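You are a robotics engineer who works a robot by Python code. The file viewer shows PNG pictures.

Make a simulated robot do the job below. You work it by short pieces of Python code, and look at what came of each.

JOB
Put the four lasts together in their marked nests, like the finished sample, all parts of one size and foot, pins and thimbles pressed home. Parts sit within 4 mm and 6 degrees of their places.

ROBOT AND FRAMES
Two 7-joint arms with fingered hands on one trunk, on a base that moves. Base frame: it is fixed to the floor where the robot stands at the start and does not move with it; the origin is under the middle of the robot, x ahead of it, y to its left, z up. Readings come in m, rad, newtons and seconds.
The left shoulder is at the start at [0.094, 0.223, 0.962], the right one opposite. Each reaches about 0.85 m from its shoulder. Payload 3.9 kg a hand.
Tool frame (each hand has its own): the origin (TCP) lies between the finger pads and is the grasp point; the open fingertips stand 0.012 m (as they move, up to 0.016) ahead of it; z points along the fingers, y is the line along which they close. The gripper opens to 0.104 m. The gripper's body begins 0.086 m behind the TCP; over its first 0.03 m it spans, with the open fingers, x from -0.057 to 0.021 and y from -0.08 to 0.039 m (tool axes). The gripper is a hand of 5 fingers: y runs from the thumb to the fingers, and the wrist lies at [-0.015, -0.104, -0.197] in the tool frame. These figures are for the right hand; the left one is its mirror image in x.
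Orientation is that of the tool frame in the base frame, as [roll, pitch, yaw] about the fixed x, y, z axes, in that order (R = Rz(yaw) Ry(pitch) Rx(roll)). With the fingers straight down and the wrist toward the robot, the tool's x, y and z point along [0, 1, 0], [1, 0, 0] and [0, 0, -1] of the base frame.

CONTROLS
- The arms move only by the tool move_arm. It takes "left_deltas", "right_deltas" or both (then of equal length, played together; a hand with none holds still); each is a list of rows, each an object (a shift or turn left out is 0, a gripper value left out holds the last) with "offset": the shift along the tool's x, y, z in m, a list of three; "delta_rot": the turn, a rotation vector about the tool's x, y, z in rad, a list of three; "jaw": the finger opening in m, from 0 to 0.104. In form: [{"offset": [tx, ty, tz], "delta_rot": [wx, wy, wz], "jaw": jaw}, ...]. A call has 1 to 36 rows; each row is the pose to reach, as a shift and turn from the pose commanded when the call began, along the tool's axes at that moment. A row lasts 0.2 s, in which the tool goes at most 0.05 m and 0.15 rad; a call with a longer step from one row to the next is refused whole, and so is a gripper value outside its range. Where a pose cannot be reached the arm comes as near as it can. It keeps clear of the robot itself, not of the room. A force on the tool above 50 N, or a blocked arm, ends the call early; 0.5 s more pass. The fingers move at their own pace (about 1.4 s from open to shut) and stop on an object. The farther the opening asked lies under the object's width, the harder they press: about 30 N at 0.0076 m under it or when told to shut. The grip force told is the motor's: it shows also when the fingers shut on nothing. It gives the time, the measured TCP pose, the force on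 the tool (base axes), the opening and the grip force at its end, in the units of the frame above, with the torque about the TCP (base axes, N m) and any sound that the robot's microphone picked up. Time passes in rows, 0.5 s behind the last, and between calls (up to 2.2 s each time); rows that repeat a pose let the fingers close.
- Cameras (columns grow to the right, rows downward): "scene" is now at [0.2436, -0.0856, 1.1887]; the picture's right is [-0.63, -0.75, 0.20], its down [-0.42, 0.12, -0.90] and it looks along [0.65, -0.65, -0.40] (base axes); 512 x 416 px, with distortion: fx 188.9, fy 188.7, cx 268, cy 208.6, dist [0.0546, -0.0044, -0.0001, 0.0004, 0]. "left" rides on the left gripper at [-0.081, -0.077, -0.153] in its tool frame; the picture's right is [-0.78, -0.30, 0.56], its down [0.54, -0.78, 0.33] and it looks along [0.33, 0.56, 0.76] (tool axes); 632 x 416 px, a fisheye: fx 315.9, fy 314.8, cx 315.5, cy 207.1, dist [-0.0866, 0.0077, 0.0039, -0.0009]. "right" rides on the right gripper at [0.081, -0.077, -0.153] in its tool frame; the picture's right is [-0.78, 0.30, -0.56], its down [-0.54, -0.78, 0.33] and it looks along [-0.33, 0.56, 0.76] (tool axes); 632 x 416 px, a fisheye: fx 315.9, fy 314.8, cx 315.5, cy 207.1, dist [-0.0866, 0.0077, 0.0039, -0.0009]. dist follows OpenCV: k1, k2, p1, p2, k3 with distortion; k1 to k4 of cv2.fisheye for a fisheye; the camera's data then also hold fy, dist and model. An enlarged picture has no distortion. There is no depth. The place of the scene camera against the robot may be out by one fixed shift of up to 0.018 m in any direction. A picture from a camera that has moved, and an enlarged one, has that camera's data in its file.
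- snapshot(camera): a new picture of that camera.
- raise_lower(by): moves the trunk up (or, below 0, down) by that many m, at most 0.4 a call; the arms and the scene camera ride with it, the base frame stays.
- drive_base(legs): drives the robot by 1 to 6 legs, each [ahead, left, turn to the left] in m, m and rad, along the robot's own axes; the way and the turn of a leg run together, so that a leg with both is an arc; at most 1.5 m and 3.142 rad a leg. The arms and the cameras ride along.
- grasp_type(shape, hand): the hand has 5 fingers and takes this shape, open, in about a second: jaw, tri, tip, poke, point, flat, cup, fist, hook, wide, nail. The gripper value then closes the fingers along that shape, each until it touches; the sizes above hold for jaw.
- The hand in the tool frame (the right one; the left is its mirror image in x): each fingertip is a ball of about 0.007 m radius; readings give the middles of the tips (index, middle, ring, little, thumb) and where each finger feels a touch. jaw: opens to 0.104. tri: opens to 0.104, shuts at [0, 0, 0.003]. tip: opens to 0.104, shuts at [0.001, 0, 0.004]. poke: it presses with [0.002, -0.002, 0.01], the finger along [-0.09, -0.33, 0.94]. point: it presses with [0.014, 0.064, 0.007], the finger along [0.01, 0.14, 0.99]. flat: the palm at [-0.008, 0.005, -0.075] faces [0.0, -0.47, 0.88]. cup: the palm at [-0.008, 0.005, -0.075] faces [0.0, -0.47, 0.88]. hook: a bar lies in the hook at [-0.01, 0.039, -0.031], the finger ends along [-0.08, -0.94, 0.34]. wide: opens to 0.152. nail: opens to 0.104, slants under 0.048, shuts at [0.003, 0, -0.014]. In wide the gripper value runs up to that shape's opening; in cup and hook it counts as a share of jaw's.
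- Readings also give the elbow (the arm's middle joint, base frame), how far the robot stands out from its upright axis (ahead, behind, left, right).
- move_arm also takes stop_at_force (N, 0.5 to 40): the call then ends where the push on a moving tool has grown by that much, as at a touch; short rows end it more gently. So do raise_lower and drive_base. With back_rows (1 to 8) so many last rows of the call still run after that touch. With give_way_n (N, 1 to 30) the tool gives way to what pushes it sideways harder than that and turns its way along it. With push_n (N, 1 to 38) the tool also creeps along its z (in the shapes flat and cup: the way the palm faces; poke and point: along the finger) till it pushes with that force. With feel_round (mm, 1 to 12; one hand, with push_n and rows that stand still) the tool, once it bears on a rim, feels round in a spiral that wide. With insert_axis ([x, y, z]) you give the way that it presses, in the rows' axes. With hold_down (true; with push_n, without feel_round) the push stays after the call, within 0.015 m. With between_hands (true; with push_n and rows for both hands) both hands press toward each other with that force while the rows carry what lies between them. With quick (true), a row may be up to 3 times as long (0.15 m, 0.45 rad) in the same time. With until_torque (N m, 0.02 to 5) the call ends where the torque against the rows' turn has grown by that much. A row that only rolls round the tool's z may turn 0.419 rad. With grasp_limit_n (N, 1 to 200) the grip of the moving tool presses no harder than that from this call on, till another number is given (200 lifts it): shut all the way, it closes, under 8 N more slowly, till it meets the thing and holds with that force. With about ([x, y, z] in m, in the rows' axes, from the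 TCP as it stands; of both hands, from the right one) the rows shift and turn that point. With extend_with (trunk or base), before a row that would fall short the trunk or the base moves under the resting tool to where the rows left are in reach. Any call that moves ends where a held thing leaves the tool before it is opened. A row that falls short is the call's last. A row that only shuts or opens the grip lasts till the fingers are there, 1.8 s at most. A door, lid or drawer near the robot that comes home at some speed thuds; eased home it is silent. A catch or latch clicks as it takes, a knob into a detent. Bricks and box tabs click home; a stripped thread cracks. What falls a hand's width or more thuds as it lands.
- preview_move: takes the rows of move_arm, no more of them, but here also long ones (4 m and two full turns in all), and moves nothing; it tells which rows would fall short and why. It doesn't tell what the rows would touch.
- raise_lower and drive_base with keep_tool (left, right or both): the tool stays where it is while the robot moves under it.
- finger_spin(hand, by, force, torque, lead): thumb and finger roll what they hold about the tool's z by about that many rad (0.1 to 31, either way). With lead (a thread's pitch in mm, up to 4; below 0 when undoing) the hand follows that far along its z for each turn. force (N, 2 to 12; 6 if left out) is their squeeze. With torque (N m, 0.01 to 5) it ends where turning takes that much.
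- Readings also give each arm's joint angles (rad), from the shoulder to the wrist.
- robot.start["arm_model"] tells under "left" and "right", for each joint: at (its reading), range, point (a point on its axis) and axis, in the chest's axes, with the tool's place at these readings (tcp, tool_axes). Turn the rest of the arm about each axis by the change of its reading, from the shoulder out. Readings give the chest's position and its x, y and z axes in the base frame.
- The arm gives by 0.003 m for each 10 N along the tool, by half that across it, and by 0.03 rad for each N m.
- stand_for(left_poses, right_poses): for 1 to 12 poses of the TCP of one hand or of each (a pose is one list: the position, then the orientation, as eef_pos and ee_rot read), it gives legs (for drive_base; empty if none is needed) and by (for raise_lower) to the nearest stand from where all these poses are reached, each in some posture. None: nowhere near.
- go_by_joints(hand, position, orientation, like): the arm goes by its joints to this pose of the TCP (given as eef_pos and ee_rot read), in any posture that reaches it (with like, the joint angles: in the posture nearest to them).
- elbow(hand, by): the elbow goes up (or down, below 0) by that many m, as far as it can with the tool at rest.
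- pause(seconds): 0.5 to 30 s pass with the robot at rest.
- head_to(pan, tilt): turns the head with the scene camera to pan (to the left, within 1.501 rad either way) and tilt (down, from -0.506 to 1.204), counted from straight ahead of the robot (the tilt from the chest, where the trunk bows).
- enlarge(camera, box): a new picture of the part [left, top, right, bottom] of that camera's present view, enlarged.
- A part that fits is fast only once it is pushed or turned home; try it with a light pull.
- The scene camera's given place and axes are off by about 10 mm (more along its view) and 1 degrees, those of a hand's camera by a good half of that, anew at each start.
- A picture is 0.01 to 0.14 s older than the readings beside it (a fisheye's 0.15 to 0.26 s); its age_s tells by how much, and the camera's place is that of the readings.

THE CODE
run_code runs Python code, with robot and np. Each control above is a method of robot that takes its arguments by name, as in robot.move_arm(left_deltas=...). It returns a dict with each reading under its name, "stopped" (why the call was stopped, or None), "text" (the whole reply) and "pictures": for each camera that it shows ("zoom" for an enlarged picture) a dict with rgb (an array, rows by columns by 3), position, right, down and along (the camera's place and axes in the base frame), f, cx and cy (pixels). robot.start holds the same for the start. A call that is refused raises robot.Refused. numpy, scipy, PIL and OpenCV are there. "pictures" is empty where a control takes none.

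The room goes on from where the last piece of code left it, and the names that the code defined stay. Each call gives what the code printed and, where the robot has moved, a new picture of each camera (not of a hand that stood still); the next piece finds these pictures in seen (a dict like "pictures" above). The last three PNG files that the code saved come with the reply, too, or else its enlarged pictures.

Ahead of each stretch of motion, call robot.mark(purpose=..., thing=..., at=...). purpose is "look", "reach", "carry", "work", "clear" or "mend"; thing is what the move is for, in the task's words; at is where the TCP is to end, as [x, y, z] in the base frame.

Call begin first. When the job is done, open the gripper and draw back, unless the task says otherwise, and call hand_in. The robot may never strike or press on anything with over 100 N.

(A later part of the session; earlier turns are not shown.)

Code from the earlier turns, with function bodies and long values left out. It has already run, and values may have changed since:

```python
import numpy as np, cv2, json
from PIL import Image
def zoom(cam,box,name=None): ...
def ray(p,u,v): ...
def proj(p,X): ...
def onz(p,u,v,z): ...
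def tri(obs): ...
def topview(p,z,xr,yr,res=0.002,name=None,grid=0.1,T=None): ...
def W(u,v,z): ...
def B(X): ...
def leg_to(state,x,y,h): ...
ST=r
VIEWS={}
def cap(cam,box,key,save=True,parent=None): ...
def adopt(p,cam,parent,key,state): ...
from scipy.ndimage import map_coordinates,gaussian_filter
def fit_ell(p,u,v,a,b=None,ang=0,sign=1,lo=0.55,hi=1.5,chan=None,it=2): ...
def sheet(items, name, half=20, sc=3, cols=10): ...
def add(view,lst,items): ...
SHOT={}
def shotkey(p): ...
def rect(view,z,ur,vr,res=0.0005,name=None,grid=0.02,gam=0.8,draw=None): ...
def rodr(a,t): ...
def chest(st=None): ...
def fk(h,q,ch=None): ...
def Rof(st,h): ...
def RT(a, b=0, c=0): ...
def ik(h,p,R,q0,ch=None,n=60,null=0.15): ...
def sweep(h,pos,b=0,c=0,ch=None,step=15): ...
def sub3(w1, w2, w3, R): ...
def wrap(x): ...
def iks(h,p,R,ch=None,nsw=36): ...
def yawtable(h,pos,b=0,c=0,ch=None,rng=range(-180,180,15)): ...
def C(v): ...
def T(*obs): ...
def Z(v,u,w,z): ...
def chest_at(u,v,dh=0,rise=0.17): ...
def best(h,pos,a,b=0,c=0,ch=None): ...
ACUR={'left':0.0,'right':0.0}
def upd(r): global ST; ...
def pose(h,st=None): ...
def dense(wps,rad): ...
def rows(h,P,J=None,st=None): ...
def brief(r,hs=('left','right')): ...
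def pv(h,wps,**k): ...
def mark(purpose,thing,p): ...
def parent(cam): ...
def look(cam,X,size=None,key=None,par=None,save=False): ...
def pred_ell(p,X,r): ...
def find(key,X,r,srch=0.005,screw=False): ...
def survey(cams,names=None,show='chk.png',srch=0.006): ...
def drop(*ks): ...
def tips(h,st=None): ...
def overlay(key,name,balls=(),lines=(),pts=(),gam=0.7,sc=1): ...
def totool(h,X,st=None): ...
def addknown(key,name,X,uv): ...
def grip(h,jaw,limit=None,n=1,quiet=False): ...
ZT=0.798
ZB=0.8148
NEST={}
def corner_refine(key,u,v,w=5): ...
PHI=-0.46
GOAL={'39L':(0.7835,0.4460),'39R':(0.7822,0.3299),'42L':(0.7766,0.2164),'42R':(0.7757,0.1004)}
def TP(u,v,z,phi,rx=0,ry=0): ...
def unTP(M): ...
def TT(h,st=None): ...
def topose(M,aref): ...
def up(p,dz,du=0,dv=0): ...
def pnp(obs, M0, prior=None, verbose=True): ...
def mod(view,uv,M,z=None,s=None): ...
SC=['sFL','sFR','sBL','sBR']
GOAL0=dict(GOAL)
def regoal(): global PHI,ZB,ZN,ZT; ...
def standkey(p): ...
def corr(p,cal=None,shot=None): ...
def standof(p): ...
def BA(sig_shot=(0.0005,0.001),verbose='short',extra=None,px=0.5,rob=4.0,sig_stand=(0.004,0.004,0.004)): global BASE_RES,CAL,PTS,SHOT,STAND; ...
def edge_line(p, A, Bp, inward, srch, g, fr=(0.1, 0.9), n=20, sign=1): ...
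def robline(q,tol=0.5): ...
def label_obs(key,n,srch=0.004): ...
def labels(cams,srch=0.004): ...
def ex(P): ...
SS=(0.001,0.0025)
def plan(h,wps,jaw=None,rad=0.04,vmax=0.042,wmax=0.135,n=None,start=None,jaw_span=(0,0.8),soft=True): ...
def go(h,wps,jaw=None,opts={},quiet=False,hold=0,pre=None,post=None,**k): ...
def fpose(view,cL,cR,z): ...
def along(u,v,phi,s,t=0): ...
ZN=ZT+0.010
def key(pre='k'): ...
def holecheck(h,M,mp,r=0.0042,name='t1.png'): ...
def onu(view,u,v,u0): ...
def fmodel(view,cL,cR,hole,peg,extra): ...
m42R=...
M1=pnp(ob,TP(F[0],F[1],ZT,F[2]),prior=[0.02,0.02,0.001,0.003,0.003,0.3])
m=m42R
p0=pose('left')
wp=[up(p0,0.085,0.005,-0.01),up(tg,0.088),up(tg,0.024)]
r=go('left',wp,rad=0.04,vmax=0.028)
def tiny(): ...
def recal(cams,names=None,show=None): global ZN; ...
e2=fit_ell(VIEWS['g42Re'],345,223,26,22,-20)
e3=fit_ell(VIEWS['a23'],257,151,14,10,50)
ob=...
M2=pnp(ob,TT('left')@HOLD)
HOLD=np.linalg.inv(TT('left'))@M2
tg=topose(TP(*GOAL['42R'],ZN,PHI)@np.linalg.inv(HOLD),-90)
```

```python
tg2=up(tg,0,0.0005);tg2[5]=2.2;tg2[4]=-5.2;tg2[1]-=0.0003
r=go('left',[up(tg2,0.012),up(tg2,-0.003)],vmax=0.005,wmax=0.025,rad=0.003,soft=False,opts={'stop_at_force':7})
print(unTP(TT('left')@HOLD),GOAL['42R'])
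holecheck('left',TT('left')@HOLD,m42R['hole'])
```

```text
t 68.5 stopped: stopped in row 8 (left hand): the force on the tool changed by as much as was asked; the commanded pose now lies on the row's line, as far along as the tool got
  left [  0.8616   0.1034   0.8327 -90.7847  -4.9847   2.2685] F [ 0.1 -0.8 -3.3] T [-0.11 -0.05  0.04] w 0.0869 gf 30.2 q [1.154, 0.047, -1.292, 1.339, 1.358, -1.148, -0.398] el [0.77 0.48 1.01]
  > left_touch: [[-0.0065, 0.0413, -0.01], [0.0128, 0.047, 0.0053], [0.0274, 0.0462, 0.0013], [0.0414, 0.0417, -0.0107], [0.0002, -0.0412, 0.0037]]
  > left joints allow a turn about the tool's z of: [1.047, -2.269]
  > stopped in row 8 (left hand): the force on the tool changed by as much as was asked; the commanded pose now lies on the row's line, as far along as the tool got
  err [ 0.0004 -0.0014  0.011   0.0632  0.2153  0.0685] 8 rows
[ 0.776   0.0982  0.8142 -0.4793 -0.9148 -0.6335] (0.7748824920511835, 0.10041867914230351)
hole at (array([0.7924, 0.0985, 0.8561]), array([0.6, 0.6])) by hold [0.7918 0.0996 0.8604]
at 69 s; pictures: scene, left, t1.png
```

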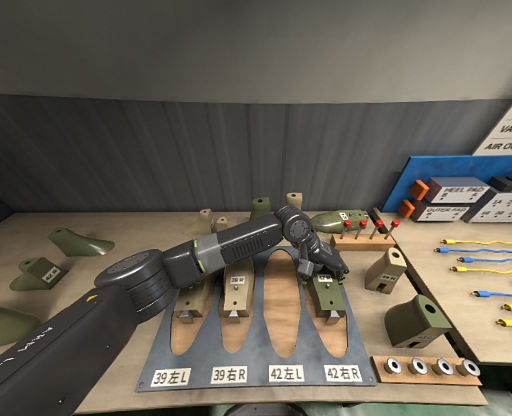

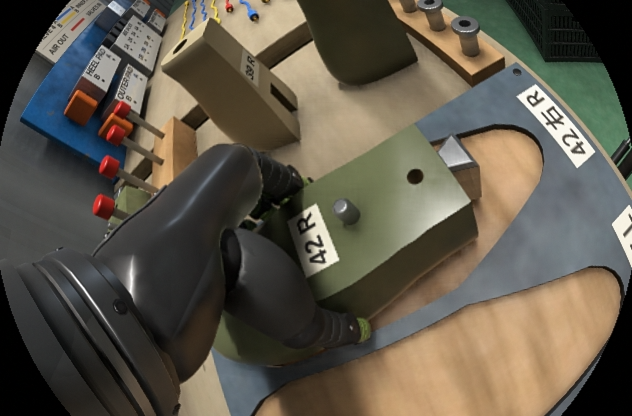

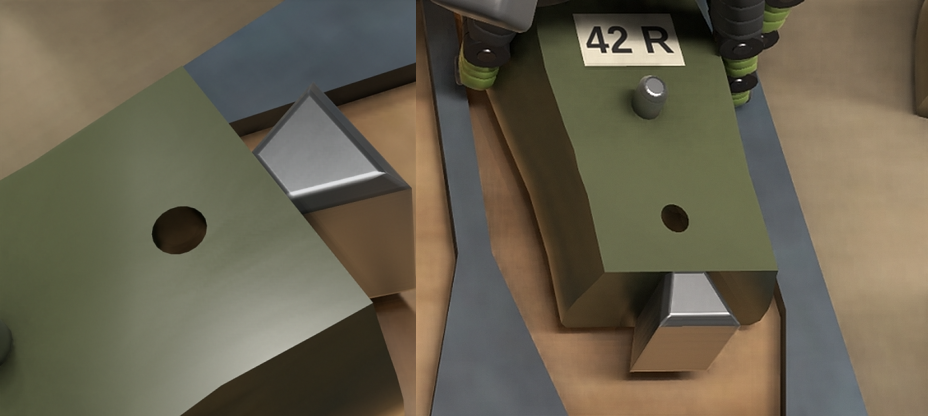

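```python
p0=pose('left')
r=go('left',[up(p0,0.0003,-0.0003,0.0027),up(p0,-0.010,-0.0003,0.0027)],vmax=0.003,rad=0.0005,soft=False,opts={'stop_at_force':7})
print(unTP(TT('left')@HOLD),GOAL['42R']);print(B(tips('left')))
holecheck('left',TT('left')@HOLD,m42R['hole'])
```

```text
t 70.2 stopped: stopped in row 6 (left hand): the force on the tool changed by as much as was asked; the commanded pose now lies on the row's line, as far along as the tool got
  left [  0.8607   0.1066   0.8319 -90.8993  -4.8128   1.982 ] F [-0.4 -1.7 -3.8] T [ 0.04 -0.01 -0.06] w 0.0864 gf 30.2 q [1.147, 0.059, -1.29, 1.353, 1.351, -1.145, -0.4] el [0.77 0.48 1.01]
  > left_touch: [[-0.0064, 0.042, -0.01], [0.0118, 0.0465, 0.0035], [0.0274, 0.045, 0.0014], [0.0425, 0.0421, -0.0111], [0.0007, -0.0423, 0.0037]]
  > left joints allow a turn about the tool's z of: [1.047, -2.269]
  > stopped in row 6 (left hand): the force on the tool changed by as much as was asked; the commanded pose now lies on the row's line, as far along as the tool got
  err [-0.0005  0.0005  0.0092 -0.1146  0.1719 -0.2865] 7 rows
[ 0.7752  0.1015  0.8132 -0.5658 -1.2012 -0.8038] (0.7748824920511835, 0.10041867914230351)
[[0.853  0.0581 0.8247]
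 [0.8705 0.0572 0.8252]
 [0.8874 0.0558 0.8261]
 [0.9038 0.0598 0.8409]
 [0.8613 0.153  0.8306]]
hole at (array([0.7898, 0.1035, 0.857 ]), array([0.5, 0.5])) by hold [0.7909 0.103  0.8594]
at 70 s; pictures: scene, t1.png
```

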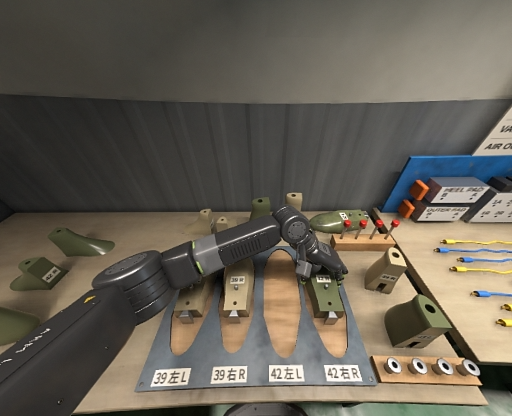

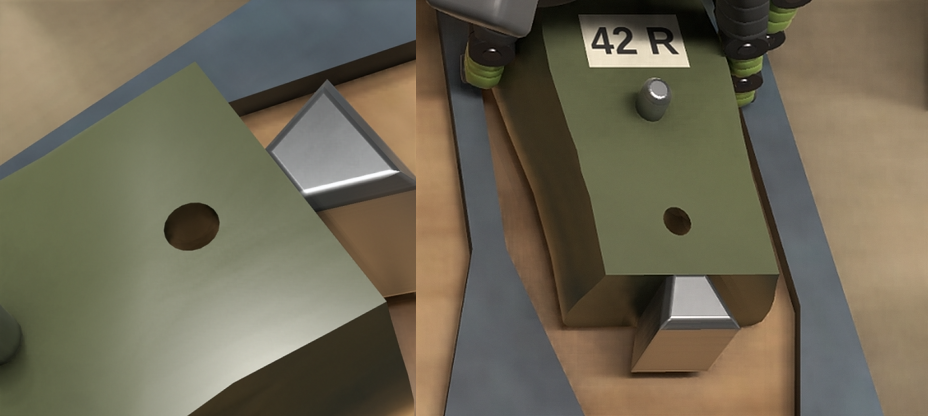

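```python
look('right',W(0.87,0.10,0.82),size=130,key='a24',save=True)
look('scene',W(0.87,0.10,0.82),size=130,key='a25',save=True)
cap('left',[190,210,520,416],'a26')
```

```text
at 70 s; pictures: a24.png, a25.png, a26.png
```

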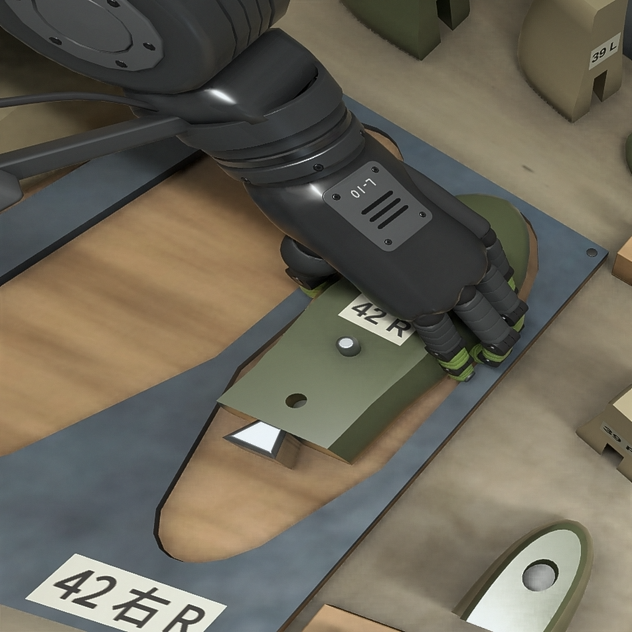

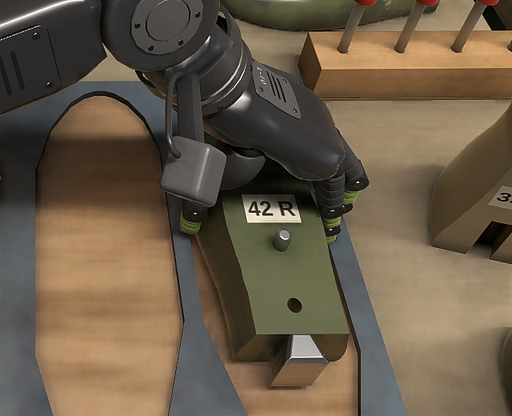

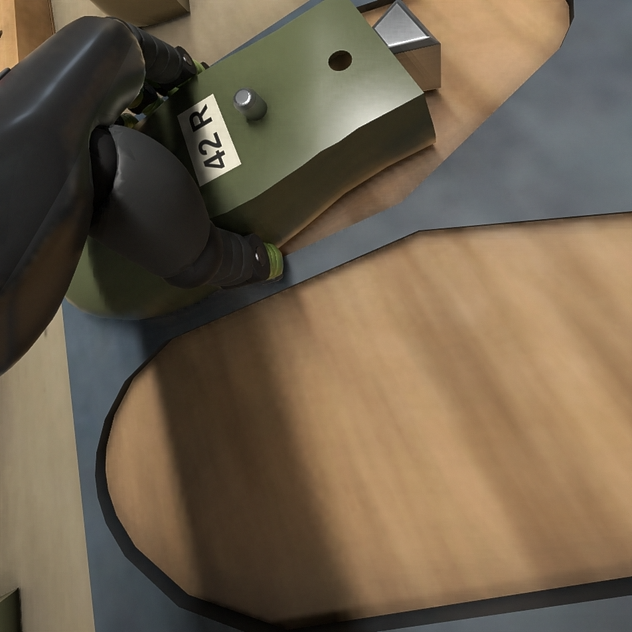

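```python
it=labels(['right'],0.003);recal(['right','scene'],names=SC+['h39R','h42L','h39L'])
k=look('right',W(0.81,0.10,0.85),size=60,key='a27',save=True)
X=(TT('left')@HOLD@np.r_[m['hole'],1])[:3]
eh=find('a27',X,0.0042);es=find('a25',X,0.0042);el=find('a26',X,0.0042);print(T(('a27',*eh[:2]),('a25',*es[:2])),T(('a27',*eh[:2]),('a25',*es[:2]),('a26',*el[:2])))
nl=NEST['42R']+(np.array(GOAL['42R'])-GOAL0['42R'])
from scipy.spatial import ConvexHull
def nestline(n):
    q=NEST[n];q=q[(q[:,0]>0.703)];q=q[ConvexHull(q).vertices];return np.vstack([q,q[:1]])+(np.array(GOAL[n])-GOAL0[n])
look('right',W(0.93,0.10,0.82),size=60,key='a28')
rect('a28',0.8138,(0.86,1.0),(0.03,0.17),res=0.00025,name='t1.png',draw=[nestline('42R')])
rect('a26',0.8138,(0.74,1.0),(0.06,0.2),res=0.0003,name='t2.png',draw=[nestline('42R'),nestline('42L')],gam=0.6)
```

```text
GOAL {'39L': array([0.7838, 0.4458]), '39R': array([0.7821, 0.3298]), '42L': array([0.7762, 0.2164]), '42R': array([0.775 , 0.1005])} PHI -0.63 dz -0.001 scale 0.9991259462873007
14 obs; shots [array([-0.4,  0.3,  0.5, -0. , -0. ,  0.8]), array([-0.2,  0.2,  0.2, -0. , -0.1, -0.2])]
(array([0.79  , 0.1035, 0.8557]), array([0.1, 0.1])) (array([0.7899, 0.1033, 0.8567]), array([0.1, 0.6, 0.6]))
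at 70 s; pictures: a27.png, t1.png, t2.png
```

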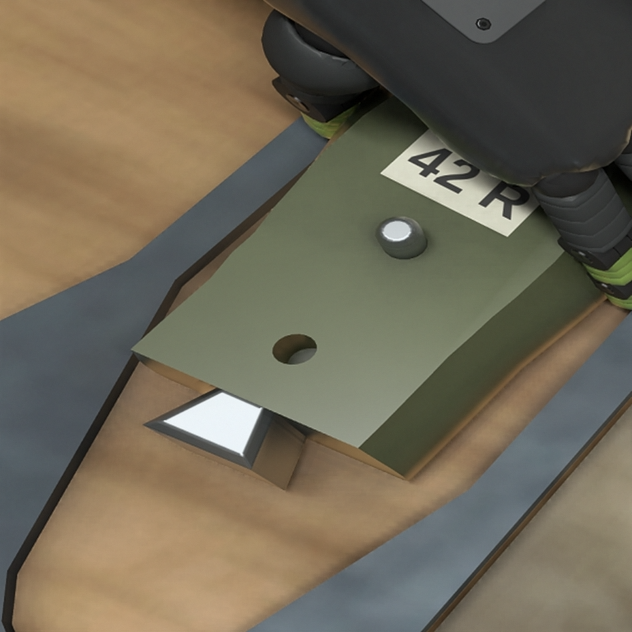

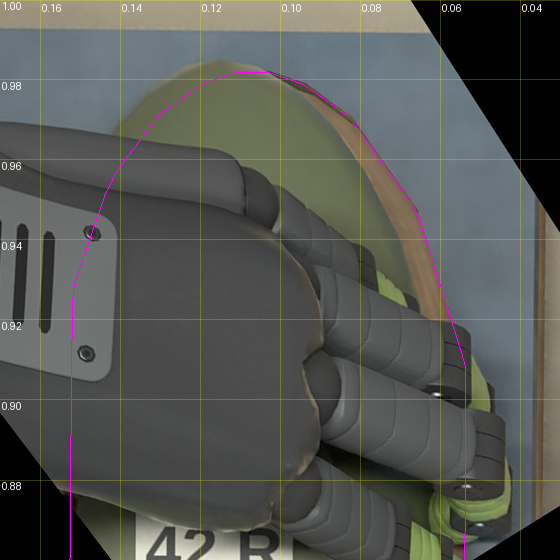

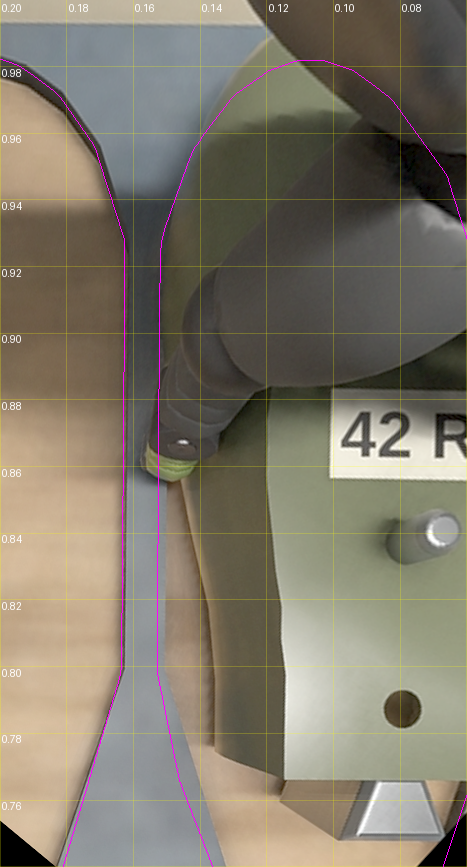

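```python
p0=pose('left');q=up(p0,0,0.0003,-0.0018);q[3]-=0.2
r=go('left',[q,up(q,-0.009)],vmax=0.003,rad=0.0005,soft=False,opts={'stop_at_force':7})
print(unTP(TT('left')@HOLD),GOAL['42R']);print(B(tips('left')))
X=(TT('left')@HOLD@np.r_[m['hole'],1])[:3]
k1=look('right',X,size=60);k2=look('scene',X,size=60);print(T((k1,*find(k1,X,0.0042)[:2]),(k2,*find(k2,X,0.0042)[:2])));tiny()
```

```text
t 71.6 stopped: stopped in row 5 (left hand): the force on the tool changed by as much as was asked; the commanded pose now lies on the row's line, as far along as the tool got
  left [  0.8603   0.1072   0.8308 -90.8993  -5.0993   2.3258] F [-0.9  1.8 -2.6] T [-0.11 -0.05 -0.03] w 0.0861 gf 30.4 q [1.148, 0.051, -1.286, 1.342, 1.356, -1.152, -0.405] el [0.77 0.48 1.  ]
  > left_touch: [[-0.006, 0.0407, -0.0096], [0.0117, 0.046, 0.0045], [0.0267, 0.0451, 0.0012], [0.0427, 0.0415, -0.0102], [0.0011, -0.0422, 0.0041]]
  > left joints allow a turn about the tool's z of: [1.047, -2.269]
  > stopped in row 5 (left hand): the force on the tool changed by as much as was asked; the commanded pose now lies on the row's line, as far along as the tool got
  err [-0.0007  0.0024  0.0079  0.2    -0.2865  0.3438] 6 rows
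[ 0.7747  0.1022  0.8125 -0.5995 -0.8571 -0.5192] (0.7749625689861185, 0.10048331831912521)
[[0.8536 0.0596 0.8235]
 [0.8703 0.058  0.8244]
 [0.8869 0.0564 0.8246]
 [0.9037 0.0602 0.8375]
 [0.8607 0.1545 0.8299]]
(array([0.7911, 0.1034, 0.8551]), array([0.1, 0.1]))
at 72 s; pictures: scene, nil.png
```

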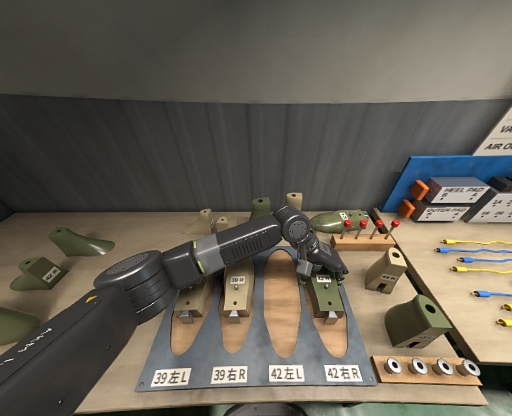

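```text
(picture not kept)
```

```python
mark('clear','forepart 42R',up(pose('left'),0.08))
r=grip('left',0.102)
k1=look('right',X,size=60,key='a29',save=True);k2=look('scene',X,size=60,key='a30',save=True);print(T((k1,*find(k1,X,0.0042)[:2]),(k2,*find(k2,X,0.0042)[:2])))
for n,X2 in(('39L',W(0.8005,0.4435,0.853)),('39R',W(0.797,0.3305,0.853))):
    k1=look('right',X2,size=60);k2=look('scene',X2,size=60);e1=find(k1,X2,0.0042);e2=find(k2,X2,0.0042)
    if e1 and e2:print(n,T((k1,*e1[:2]),(k2,*e2[:2])))
```

```text
t 73.8 stopped: None
  left [  0.8605   0.1043   0.8319 -90.8993  -4.9847   1.982 ] F [ 1.  -1.4  0.7] T [-0.13 -0.01  0.01] w 0.0973 gf 0.0 q [1.147, 0.049, -1.286, 1.339, 1.356, -1.15, -0.407] el [0.77 0.48 1.  ]
  > left_mean force: [0.8, 1.35, 0.53]
  > left_touch: [-, [0.0148, 0.0604, 0.0113], -, -, -]
  > right_mean force: [-0.04, 0.09, -0.06]
  > left joints allow a turn about the tool's z of: [1.047, -2.269]
  tips [[-0.0057, 0.0583, 0.0034], [0.0101, 0.0574, 0.0025], [0.0275, 0.0589, 0.0005], [0.0424, 0.0566, -0.019], [0.0003, -0.0577, 0.0017]]
(array([0.794 , 0.1045, 0.8495]), array([0.5, 0.5]))
Traceback (most recent call last):
  File "code61", line 5, in <module>
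    k1=look('right',X2,size=60);k2=look('scene',X2,size=60);e1=find(k1,X2,0.0042);e2=find(k2,X2,0.0042)
                                                               ~~~~^^^^^^^^^^^^^^
  File "code22", line 18, in find
    p=C(key);u,v,a,b,an=pred_ell(p,X,r);g=np.log(p['rgb'].astype(np.float32).mean(2)+8)
  File "code17", line 1, in C
    def C(v): return corr(VIEWS[v])
                          ~~~~~^^^
KeyError: None
at 74 s; pictures: scene, left, a29.png, a30.png
```

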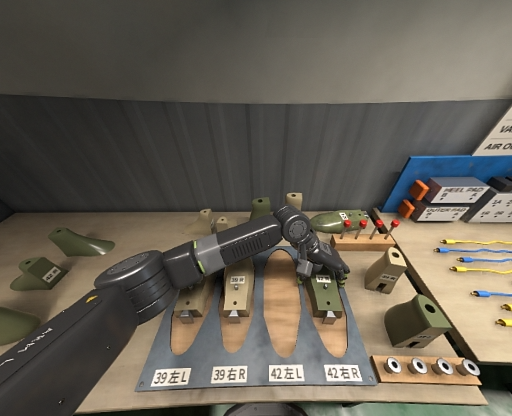

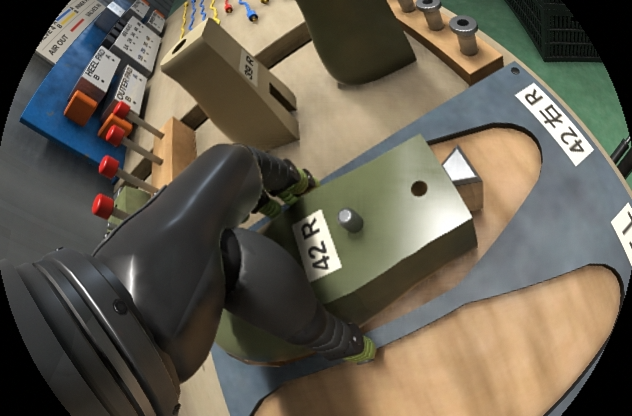

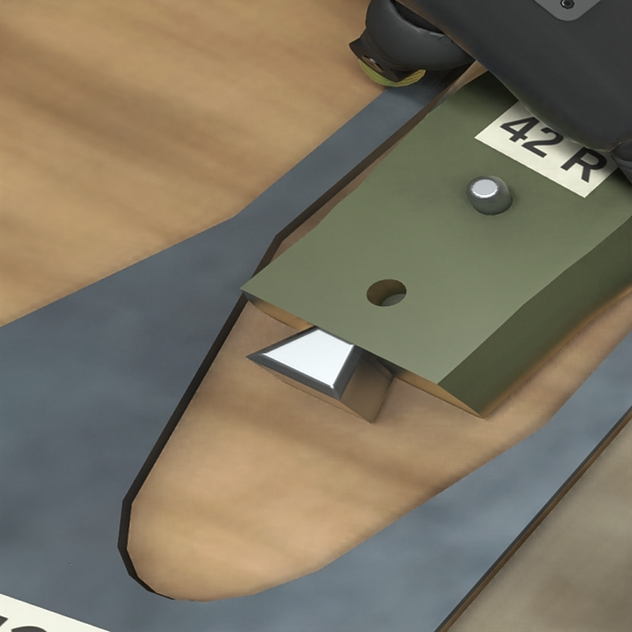

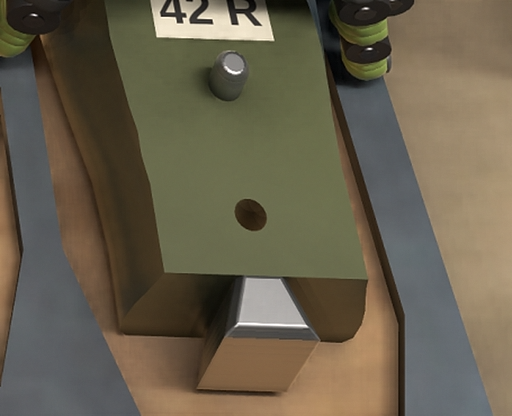

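```python
recal(['left','right','scene'],names=SC+['h39R','h42L'])
cap('left',[290,110,490,310],'a31')
print(SHOT[shotkey(VIEWS['a31'])])
```

```text
GOAL {'39L': array([0.784 , 0.4456]), '39R': array([0.7825, 0.3297]), '42L': array([0.7766, 0.2163]), '42R': array([0.7755, 0.1004])} PHI -0.59 dz -0.0012 scale 0.9989640620618004
19 obs; shots [array([-0.5,  0.4,  0.2, -0.1, -0.1, -0.5]), array([-0.5,  1.2,  0.4,  0.9, -0.4,  0.8]), array([-1. ,  1.5, -0.1, -3. , -2.1,  0.1])]
[-0.0005  0.0004  0.0002 -0.0001 -0.0001 -0.0005]
at 74 s; pictures: a31.png
```

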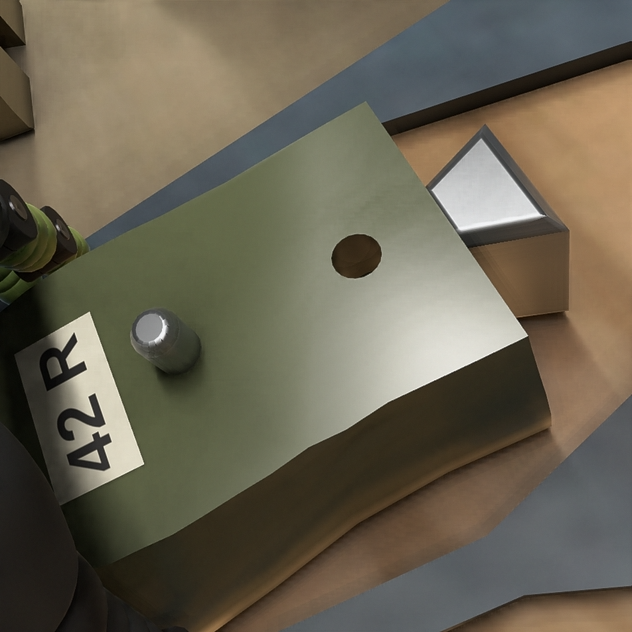

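```python
ob=[('a31',fit_ell(VIEWS['a31'],357,256,25,22,-20),m['hole']),('a31',(367,101),m['cR']),('a31',(527,336),m['cL']),('a31',(149,329),m['peg']),
('a30',fit_ell(VIEWS['a30'],250,215,18,14,50),m['hole']),('a30',(367,279),m['cR']),('a30',(164,273),m['cL']),('a30',(233,63),m['peg']),
('a29',fit_ell(VIEWS['a29'],386,293,20,14,0),m['hole']),('a29',(439,384),m['cR']),('a29',(240,290),m['cL']),('a29',(485,188),m['peg'])]
M42R=pnp(ob,TP(*GOAL['42R'],ZN,0));print(GOAL['42R'],PHI)
print(T(*[(o[0],o[1][0],o[1][1]) for o in ob[::4]]))
look('right',W(0.93,0.10,0.82),size=60,key='a32')
rect('a32',0.8138,(0.86,1.0),(0.03,0.17),res=0.00025,name='t1.png',draw=[nestline('42R')])
cap('left',[190,260,330,400],'a33')
```

```text
pose [ 0.7757  0.1048  0.8064 -3.0857 -0.5081  0.7438] res mm [0.1 0.4 0.5 0.7 0.4 0.2 0.5 0.8 0.3 1.1 0.5 0.3] sd [0.0006 0.0007 0.0004 0.0143 0.0133 0.0051]
(0.7754593107923713, 0.1004206225801782) -0.5850984634785555
(array([0.7926, 0.1052, 0.8526]), array([0.1, 0.2, 0.2]))
at 74 s; pictures: t1.png, a33.png
```

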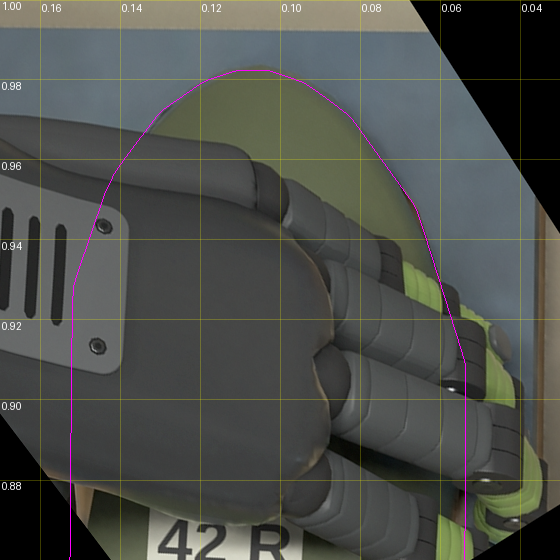

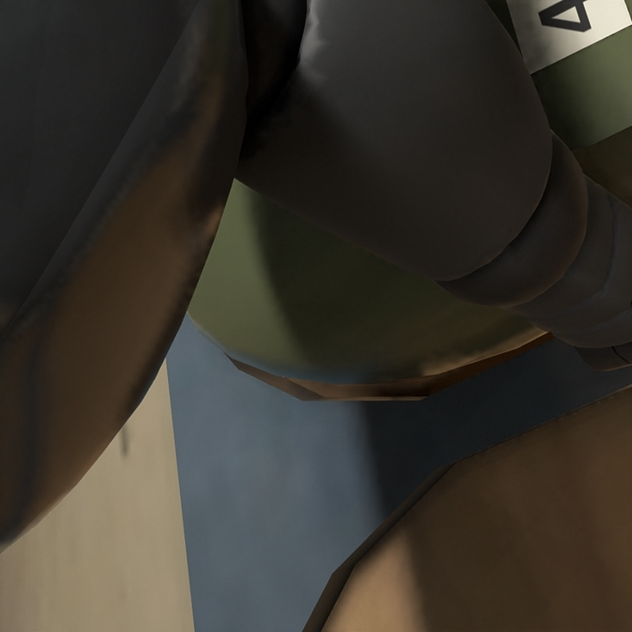

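```python
mark('mend','forepart 42R',up(pose('left'),0.003))
p0=pose('left')
r=go('left',[up(p0,0.003,0,-0.0005)],soft=False,post=0.0,opts={'grasp_limit_n':15},hold=0)
cap('left',[290,110,490,310],'a34')
recal(['left','scene'],names=SC+['h39R','h42L'])
look('scene',W(0.79,0.10,0.85),size=60,key='a35',save=True)
```

```text
t 75.3 stopped: None
  left [  0.8611   0.1059   0.8333 -90.9566  -4.9274   2.3258] F [-0.2  1.4  0.8] T [ 0.06 -0.01 -0.01] w 0.0838 gf 15.1 q [1.152, 0.045, -1.286, 1.333, 1.358, -1.155, -0.407] el [0.77 0.48 1.01]
  > left_touch: [[-0.0048, 0.0442, 0.0042], [0.0122, 0.046, 0.0047], [0.0273, 0.0466, -0.0007], -, [0.0007, -0.0398, 0.0035]]
  > left joints allow a turn about the tool's z of: [1.047, -2.269]
  err [ 0.0005  0.0021 -0.0016 -0.0573  0.0573  0.3438] 2 rows
GOAL {'39L': array([0.784 , 0.4457]), '39R': array([0.7824, 0.3297]), '42L': array([0.7766, 0.2163]), '42R': array([0.7754, 0.1005])} PHI -0.59 dz -0.0011 scale 0.9989499480955343
10 obs; shots [array([-0. , -0.3,  0.4, -1.5, -0.1, -0.1]), array([-0. ,  0. ,  0.1, -0. , -0.1, -0.2])]
at 75 s; pictures: scene, left, a34.png, a35.png
```

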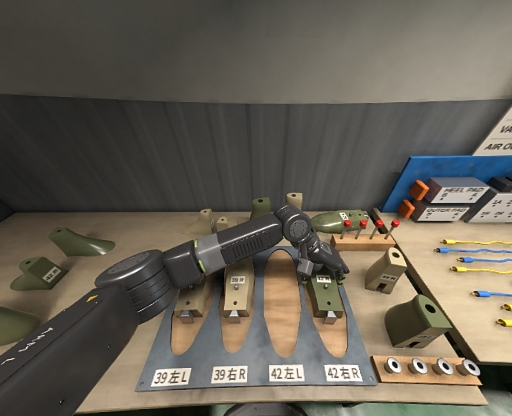

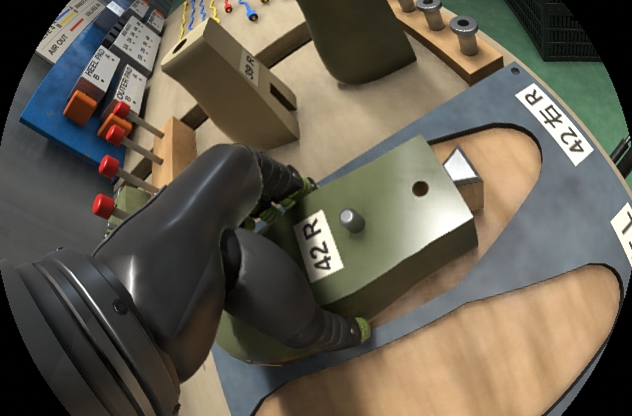

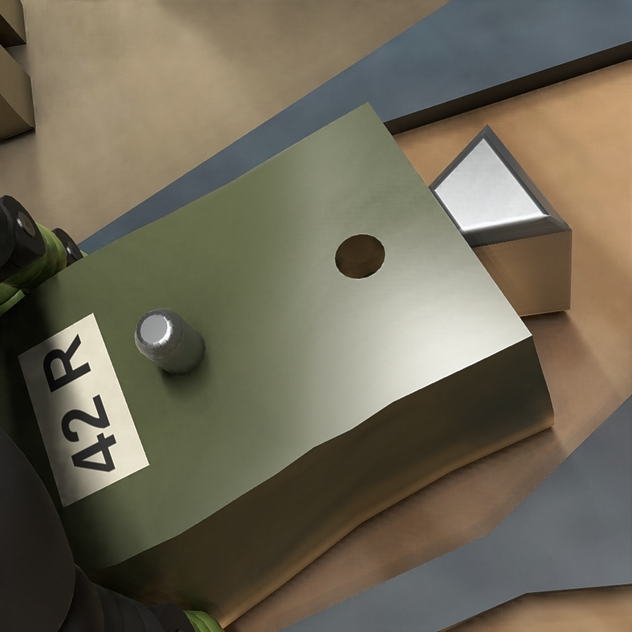

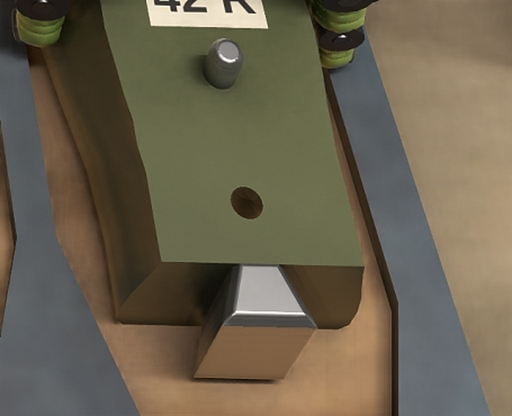

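```python
def flat(view,m,cL,cR,hole,z):
    M=TP(*GOAL['42R'],z,0)
    return pnp([(view,fit_ell(VIEWS[view],*hole,25,22,-20),m['hole']),(view,cR,m['cR']),(view,cL,m['cL'])],M,prior=[0.02,0.02,0.0005,0.001,0.001,0.3])
M2=flat('a34',m,(531,336),(369,102),(360,256),ZN)
HOLD=np.linalg.inv(TT('left'))@M2
tg=topose(TP(*GOAL['42R'],unTP(M2)[2],PHI+0.3)@np.linalg.inv(HOLD),-90);print(tg,tg-pose('left'))
r=go('left',[tg],vmax=0.003,wmax=0.02,soft=False,hold=1)
cap('left',[290,110,490,310],'a36')
k=look('scene',W(0.79,0.10,0.85),size=60,key='a37');rect('a37',ZN+0.046,(0.75,0.87),(0.05,0.16),res=0.0002,name='t1.png',grid=0.01)
```

```text
pose [ 0.7762  0.106   0.8071 -3.2183 -0.0037  0.0001] res mm [0.  0.3 0.2] sd [0.0002 0.0003 0.0005 0.001  0.001  0.0077]
[  0.8602   0.1048   0.8333 -88.0302  -4.9272   2.3295] [-0.0009 -0.0012  0.      2.9263  0.0003  0.0037]
t 76.7 stopped: None
  left [  0.8593   0.1029   0.8325 -88.2064  -5.1566   2.3831] F [0.1 0.3 0.4] T [-0.01 -0.03 -0.08] w 0.0832 gf 15.2 q [1.148, 0.052, -1.29, 1.361, 1.323, -1.143, -0.335] el [0.77 0.48 1.01]
  > left_touch: [[-0.0048, 0.0444, 0.0051], [0.0123, 0.0453, 0.0052], [0.0274, 0.0469, 0.0017], -, [0.0009, -0.04, 0.004]]
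  > left joints allow a turn about the tool's z of: [1.047, -2.269]
  err [-0.0009 -0.0019 -0.0008 -0.1761 -0.2295  0.0536] 6 rows
at 77 s; pictures: scene, a36.png, t1.png
```

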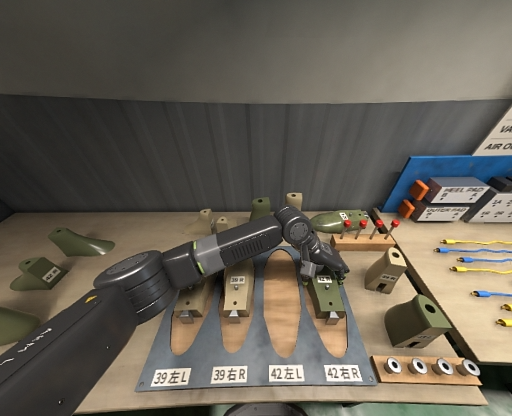

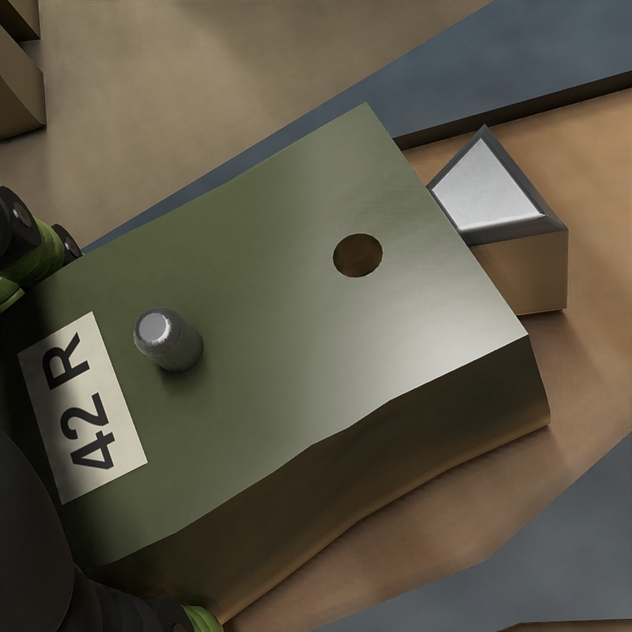

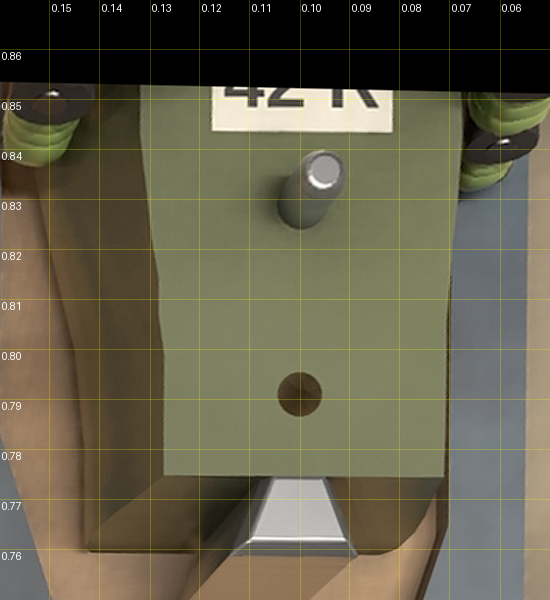

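```python
def plane(view,a,b):
    o,d1=ray(C(view),*a);_,d2=ray(C(view),*b);n=np.cross(d1,d2);return B(n),B(o)
cap('scene',None,'sN',save=False)
def dado(view,cols,r0,r1):
    g=gaussian_filter(VIEWS[view]['rgb'].astype(float).mean(2),(0.8,2));out=[]
    for c,a,b in zip(cols,r0,r1):
        d=-np.gradient(g[a:b,c]);i=d.argmax();out.append((c,a+i+0.5*(d[i-1]-d[i+1])/(d[i-1]-2*d[i]+d[i+1])))
    return out
a=dado('s0',[120,300],[65,112],[90,135]);b=dado('sN',[130,400],[85,90],[112,115]);print(a,b)
n1,o1=plane('s0',*a);n2,o2=plane('sN',*b)
for v in(0.3,-0.05):print('wall',v,np.linalg.solve(np.array([n1,n2,[0,1,0]]),[n1@o1,n2@o2,v]))
k=look('right',W(1.11,-0.05,0.84),size=90,key='a38',save=True)
rect('a38',ZT+0.046,(1.02,1.19),(-0.15,0.11),res=0.0003,name='t1.png')
```

```text
[(120, np.float64(76.90833851428292)), (300, np.float64(121.63171964863825))] [(130, np.float64(99.47742217429314)), (400, np.float64(101.56246627570395))]
wall 0.3 [1.1981 0.3    1.1981]
wall -0.05 [ 1.1943 -0.05    1.1983]
at 77 s; pictures: a38.png, t1.png
```

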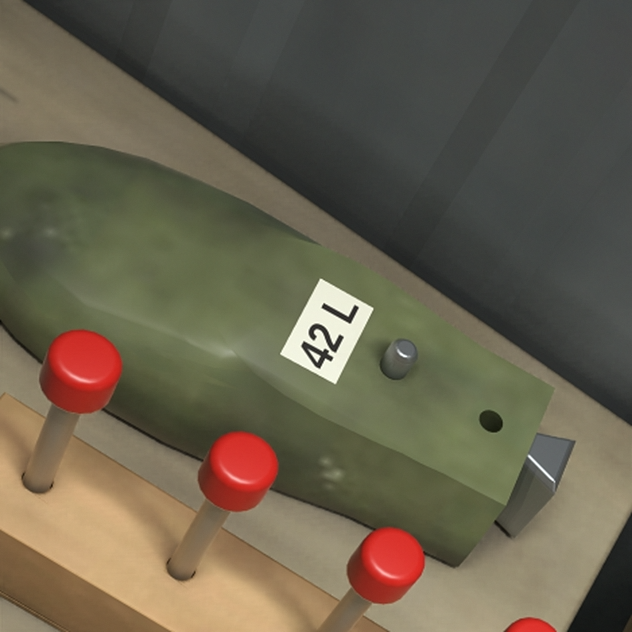

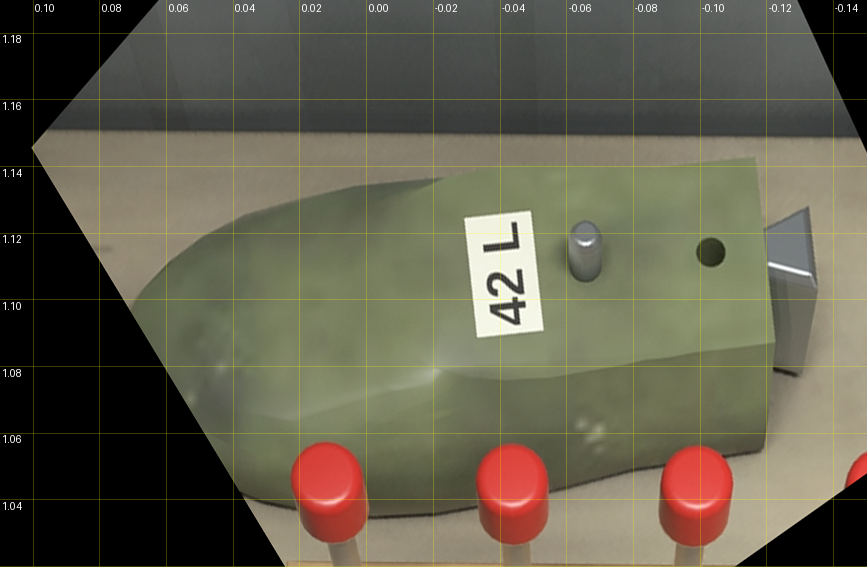

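```python
def go2(L,Rr,opts={},delay=(0,0),preview=False):
    out={};ends={}
    for h,spec,dl in(('left',L,delay[0]),('right',Rr,delay[1])):
        spec=dict(spec);P,J=plan(h,spec.pop('wps'),**spec);out[h]=[{}]*dl+rows(h,P,J);ends[h]=P[-1]
    N=max(len(v) for v in out.values())
    for h in out:out[h]=out[h]+[out[h][-1]]*(N-len(out[h]))
    if preview:
        print(N,robot.preview_move(left_deltas=out['left'],right_deltas=out['right'])['text'][:700]);return
    r=robot.move_arm(left_deltas=out['left'],right_deltas=out['right'],**opts)
    if not r['stopped']:
        for h in out:ACUR[h]=ends[h][3]
    upd(r);brief(r)
    for h in out:print('  err',h,pose(h)-ends[h])
    return r
F42L=fpose('a38',(504,504),(552,388),ZT+0.046);print(F42L)
u,v=along(*F42L[:3],0.080,-0.003);g=np.array([u,v,ZT+0.0165,F42L[2]-90,3,0]);print(g)
PARK=np.array([0.93,0.68,1.0,-90,0,0])
p0=pose('left')
Ls=dict(wps=[up(p0,0.085),(0.88,0.35,0.96,-90),PARK],rad=0.05)
Rs=dict(wps=[up(g,0.22,-0.02),up(g,0.085)],rad=0.08,vmax=0.032)
go2(Ls,Rs,preview=True);pv('right',[up(g,0.22,-0.02),g])
mark('clear','forepart 42R',PARK)
r=grip('left',0.098,limit=200,quiet=True)
mark('reach','forepart 42L',g)
r=go2(Ls,Rs,delay=(0,2))
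```

```text
(np.float64(1.1149737159265856), np.float64(-0.11876833575023563), np.float64(96.38904061563717), np.float64(0.05502778006340544))
[ 1.1091 -0.0389  0.8134  6.389   3.      0.    ]
20 right hand would fall short: row 18, 19, 20 (row 18: joint 1, 2 at its end (1 is at the shoulder); short by 0.008 m and 0.0 rad; another posture of the arm reaches the last pose; with extend_with the robot looks for a place from which the rows are in reach)
left fingertips at the last pose, as now bent (base frame): [[1.093, -0.244, 0.995], [1.103, -0.258, 0.996], [1.114, -0.271, 1.0], [1.126, -0.28, 1.015], [1.166, -0.184, 0.997]]
right fingertips at the last pose, as now bent (base frame): [[0.776, -0.869, 0.897], [0.766, -0.883, 0.895], [0.755, -0.896, 0.898], [0.743, -0.906, 0.917], [0.684, -0.798, 0.898]]
18 rows: right hand would fall short: row 14, 15, 16, 17, 18 (row 14: joint 1, 2 at its end (1 is at the shoulder); short by 0.041 m and 0.0 rad; another posture of the arm reaches the last pose; with extend_with the robot looks for a place from which the rows are in reach)
right fingertips at the last pose, as now bent (base frame): [[0.776, -0.869, 0.812], [0.766, -0.883, 0.81], [0.755, -0.896, 0.813], [0.743, -0.907, 0.832], [0.683, -0.798, 0.813]]
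t 83.4 stopped: None
  left [  0.9312   0.6833   1.0009 -89.9825  -0.1146   0.034 ] F [-0.  -1.5  0.5] T [-0.02  0.03 -0.01] w 0.0946 gf 0.0 q [1.3, 1.025, -0.817, 1.098, 1.866, -1.855, -1.396] el [0.66 0.76 1.11]
  right [ 1.1066 -0.0379  0.9131  6.3317  2.7502  0.034 ] F [-0.7  0.8  1.1] T [-0.01 -0.02 -0.01] w 0.1037 gf 0.1 q [-1.162, 2.552, 0.679, 1.164, -1.112, 0.468, -2.854] el [ 0.73 -0.14  1.24]
  > right hand out of reach, approached as far as the arm can: row 20 (row 20: joint 1, 2 at its end (1 is at the shoulder); short by 0.01 m and 0.0 rad)
  > left joints allow a turn about the tool's z of: [1.396, -4.363]
  > right joints allow a turn about the tool's z of: [0.0, 0.0]
  err left [ 0.0012  0.0033  0.0009  0.0175 -0.1146  0.034 ]
  err right [-0.0024  0.001   0.0147 -0.0574 -0.2498  0.034 ]
at 83 s; pictures: scene, right, left
```

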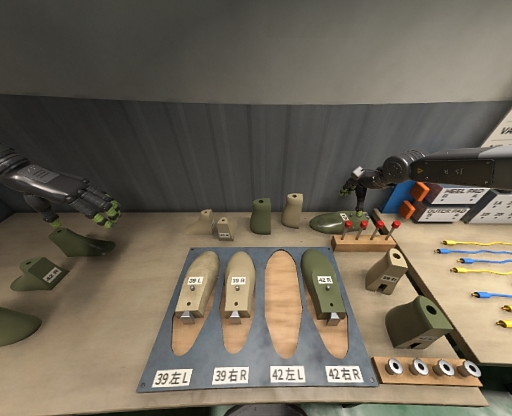

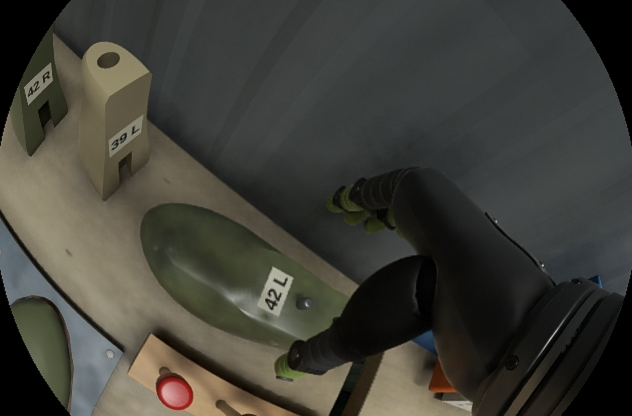

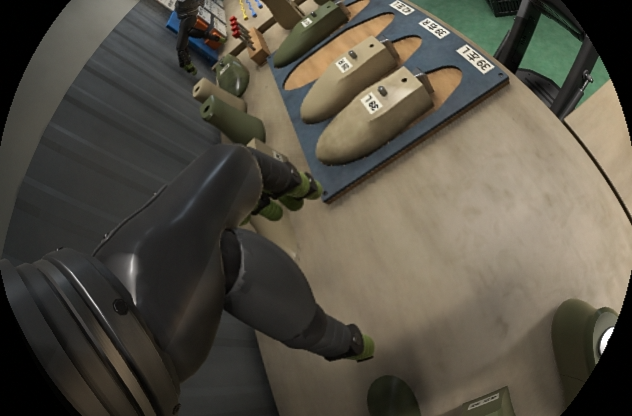

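```python
def show(h,p,br=None,n=4):
    o=iks(h,W(*p[:3]),RT(*p[3:]),None,48);o=[x for x in o if x[0][1]<1.57 and (br is None or np.sign(x[0][5])==br)];o.sort(key=lambda x:-x[1])
    for x in o[:n*2:2]:print('   ',x[0].round(2),round(x[1],2),x[2].round(2))
    return o
for nm,p in[('f42L',g),('n42L',(0.856,0.213,0.825,-90)),('h42R',(1.09,0.265,0.91,8)),('hn42R',(0.75,0.1,0.92,90)),('hn39L',(0.76,0.445,0.92,90)),('h39R',(0.865,-0.063,0.91,-105)),('h42L',(0.745,-0.064,0.91,-90)),('hn42L',(0.75,0.216,0.92,90))]:
    print(nm);show('right',p,1,3)
print(B(ST['chest position']))
```

```text
f42L
    [ 1.67 -0.18  2.26  1.01  1.89  0.75  1.84] 0.22 [0.8  0.08 1.16]
    [ 1.57  0.64 -2.02  1.01 -1.51  0.5  -2.8 ] 0.2 [ 0.74 -0.14  1.13]
    [ 1.71 -0.14  2.38  1.01  1.8   0.68  1.81] 0.19 [0.8  0.07 1.17]
n42L
    [ 1.76 -0.04 -2.17  1.54 -1.45  1.62 -0.09] 0.36 [0.8  0.07 1.19]
    [ 1.69  0.01 -2.07  1.54 -1.54  1.71 -0.08] 0.29 [0.8  0.05 1.17]
    [ 1.61  0.04 -1.97  1.54 -1.63  1.81 -0.08] 0.2 [0.8  0.04 1.14]
h42R
    [ 1.5   0.16 -1.52  1.12 -2.19  1.12 -2.22] 0.57 [0.79 0.   1.12]
    [ 1.44  0.16 -1.39  1.12 -2.28  1.17 -2.27] 0.56 [0.79 0.01 1.1 ]
    [ 1.7   0.14 -1.88  1.12 -1.93  0.93 -2.1 ] 0.54 [0.8  0.01 1.17]
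hn42R
    [ 1.7   1.2  -1.8   2.28 -1.27  0.88  2.47] 0.53 [ 0.6  -0.26  1.16]
    [ 1.09  1.17 -1.1   2.28 -1.4   1.12  2.54] 0.46 [ 0.59 -0.25  1.09]
    [ 0.86  1.1  -0.84  2.28 -1.45  1.24  2.56] 0.44 [ 0.59 -0.24  1.05]
hn39L
    [ 2.23 -0.21 -2.25  1.78 -0.53  0.14  2.67] 0.19 [0.74 0.12 1.33]
    [ 2.31 -0.28 -2.32  1.78  0.34  0.13  1.87] 0.13 [0.72 0.14 1.34]
    [ 1.8   0.02 -1.85  1.78 -1.59  0.63 -2.92] 0.08 [0.79 0.05 1.21]
h39R
    [ 1.99  0.75 -2.22  1.85 -1.62  1.74 -0.32] 0.27 [ 0.7  -0.17  1.23]
    [ 1.87  0.81 -2.05  1.85 -1.69  1.85 -0.33] 0.16 [ 0.7  -0.18  1.2 ]
    [ 1.73  0.84 -1.86  1.85 -1.77  1.96 -0.34] 0.05 [ 0.7  -0.19  1.17]
h42L
    [ 2.05  1.   -2.26  2.41 -1.81  1.81 -0.23] 0.19 [ 0.64 -0.23  1.22]
    [ 1.86  1.06 -2.04  2.41 -1.85  1.94 -0.26] 0.07 [ 0.64 -0.24  1.19]
hn42L
    [ 2.18  0.59 -2.35  2.26 -1.2   0.32  2.79] 0.21 [ 0.71 -0.13  1.29]
    [ 0.71  0.5  -0.67  2.26 -1.85  1.64  2.85] 0.15 [ 0.66 -0.11  0.93]
    [ 0.8   0.58 -0.78  2.26 -1.81  1.53  2.88] 0.12 [ 0.67 -0.13  0.96]
[0.4349 0.2652 1.1567]
at 83 s; pictures: none, as the robot has not moved
```

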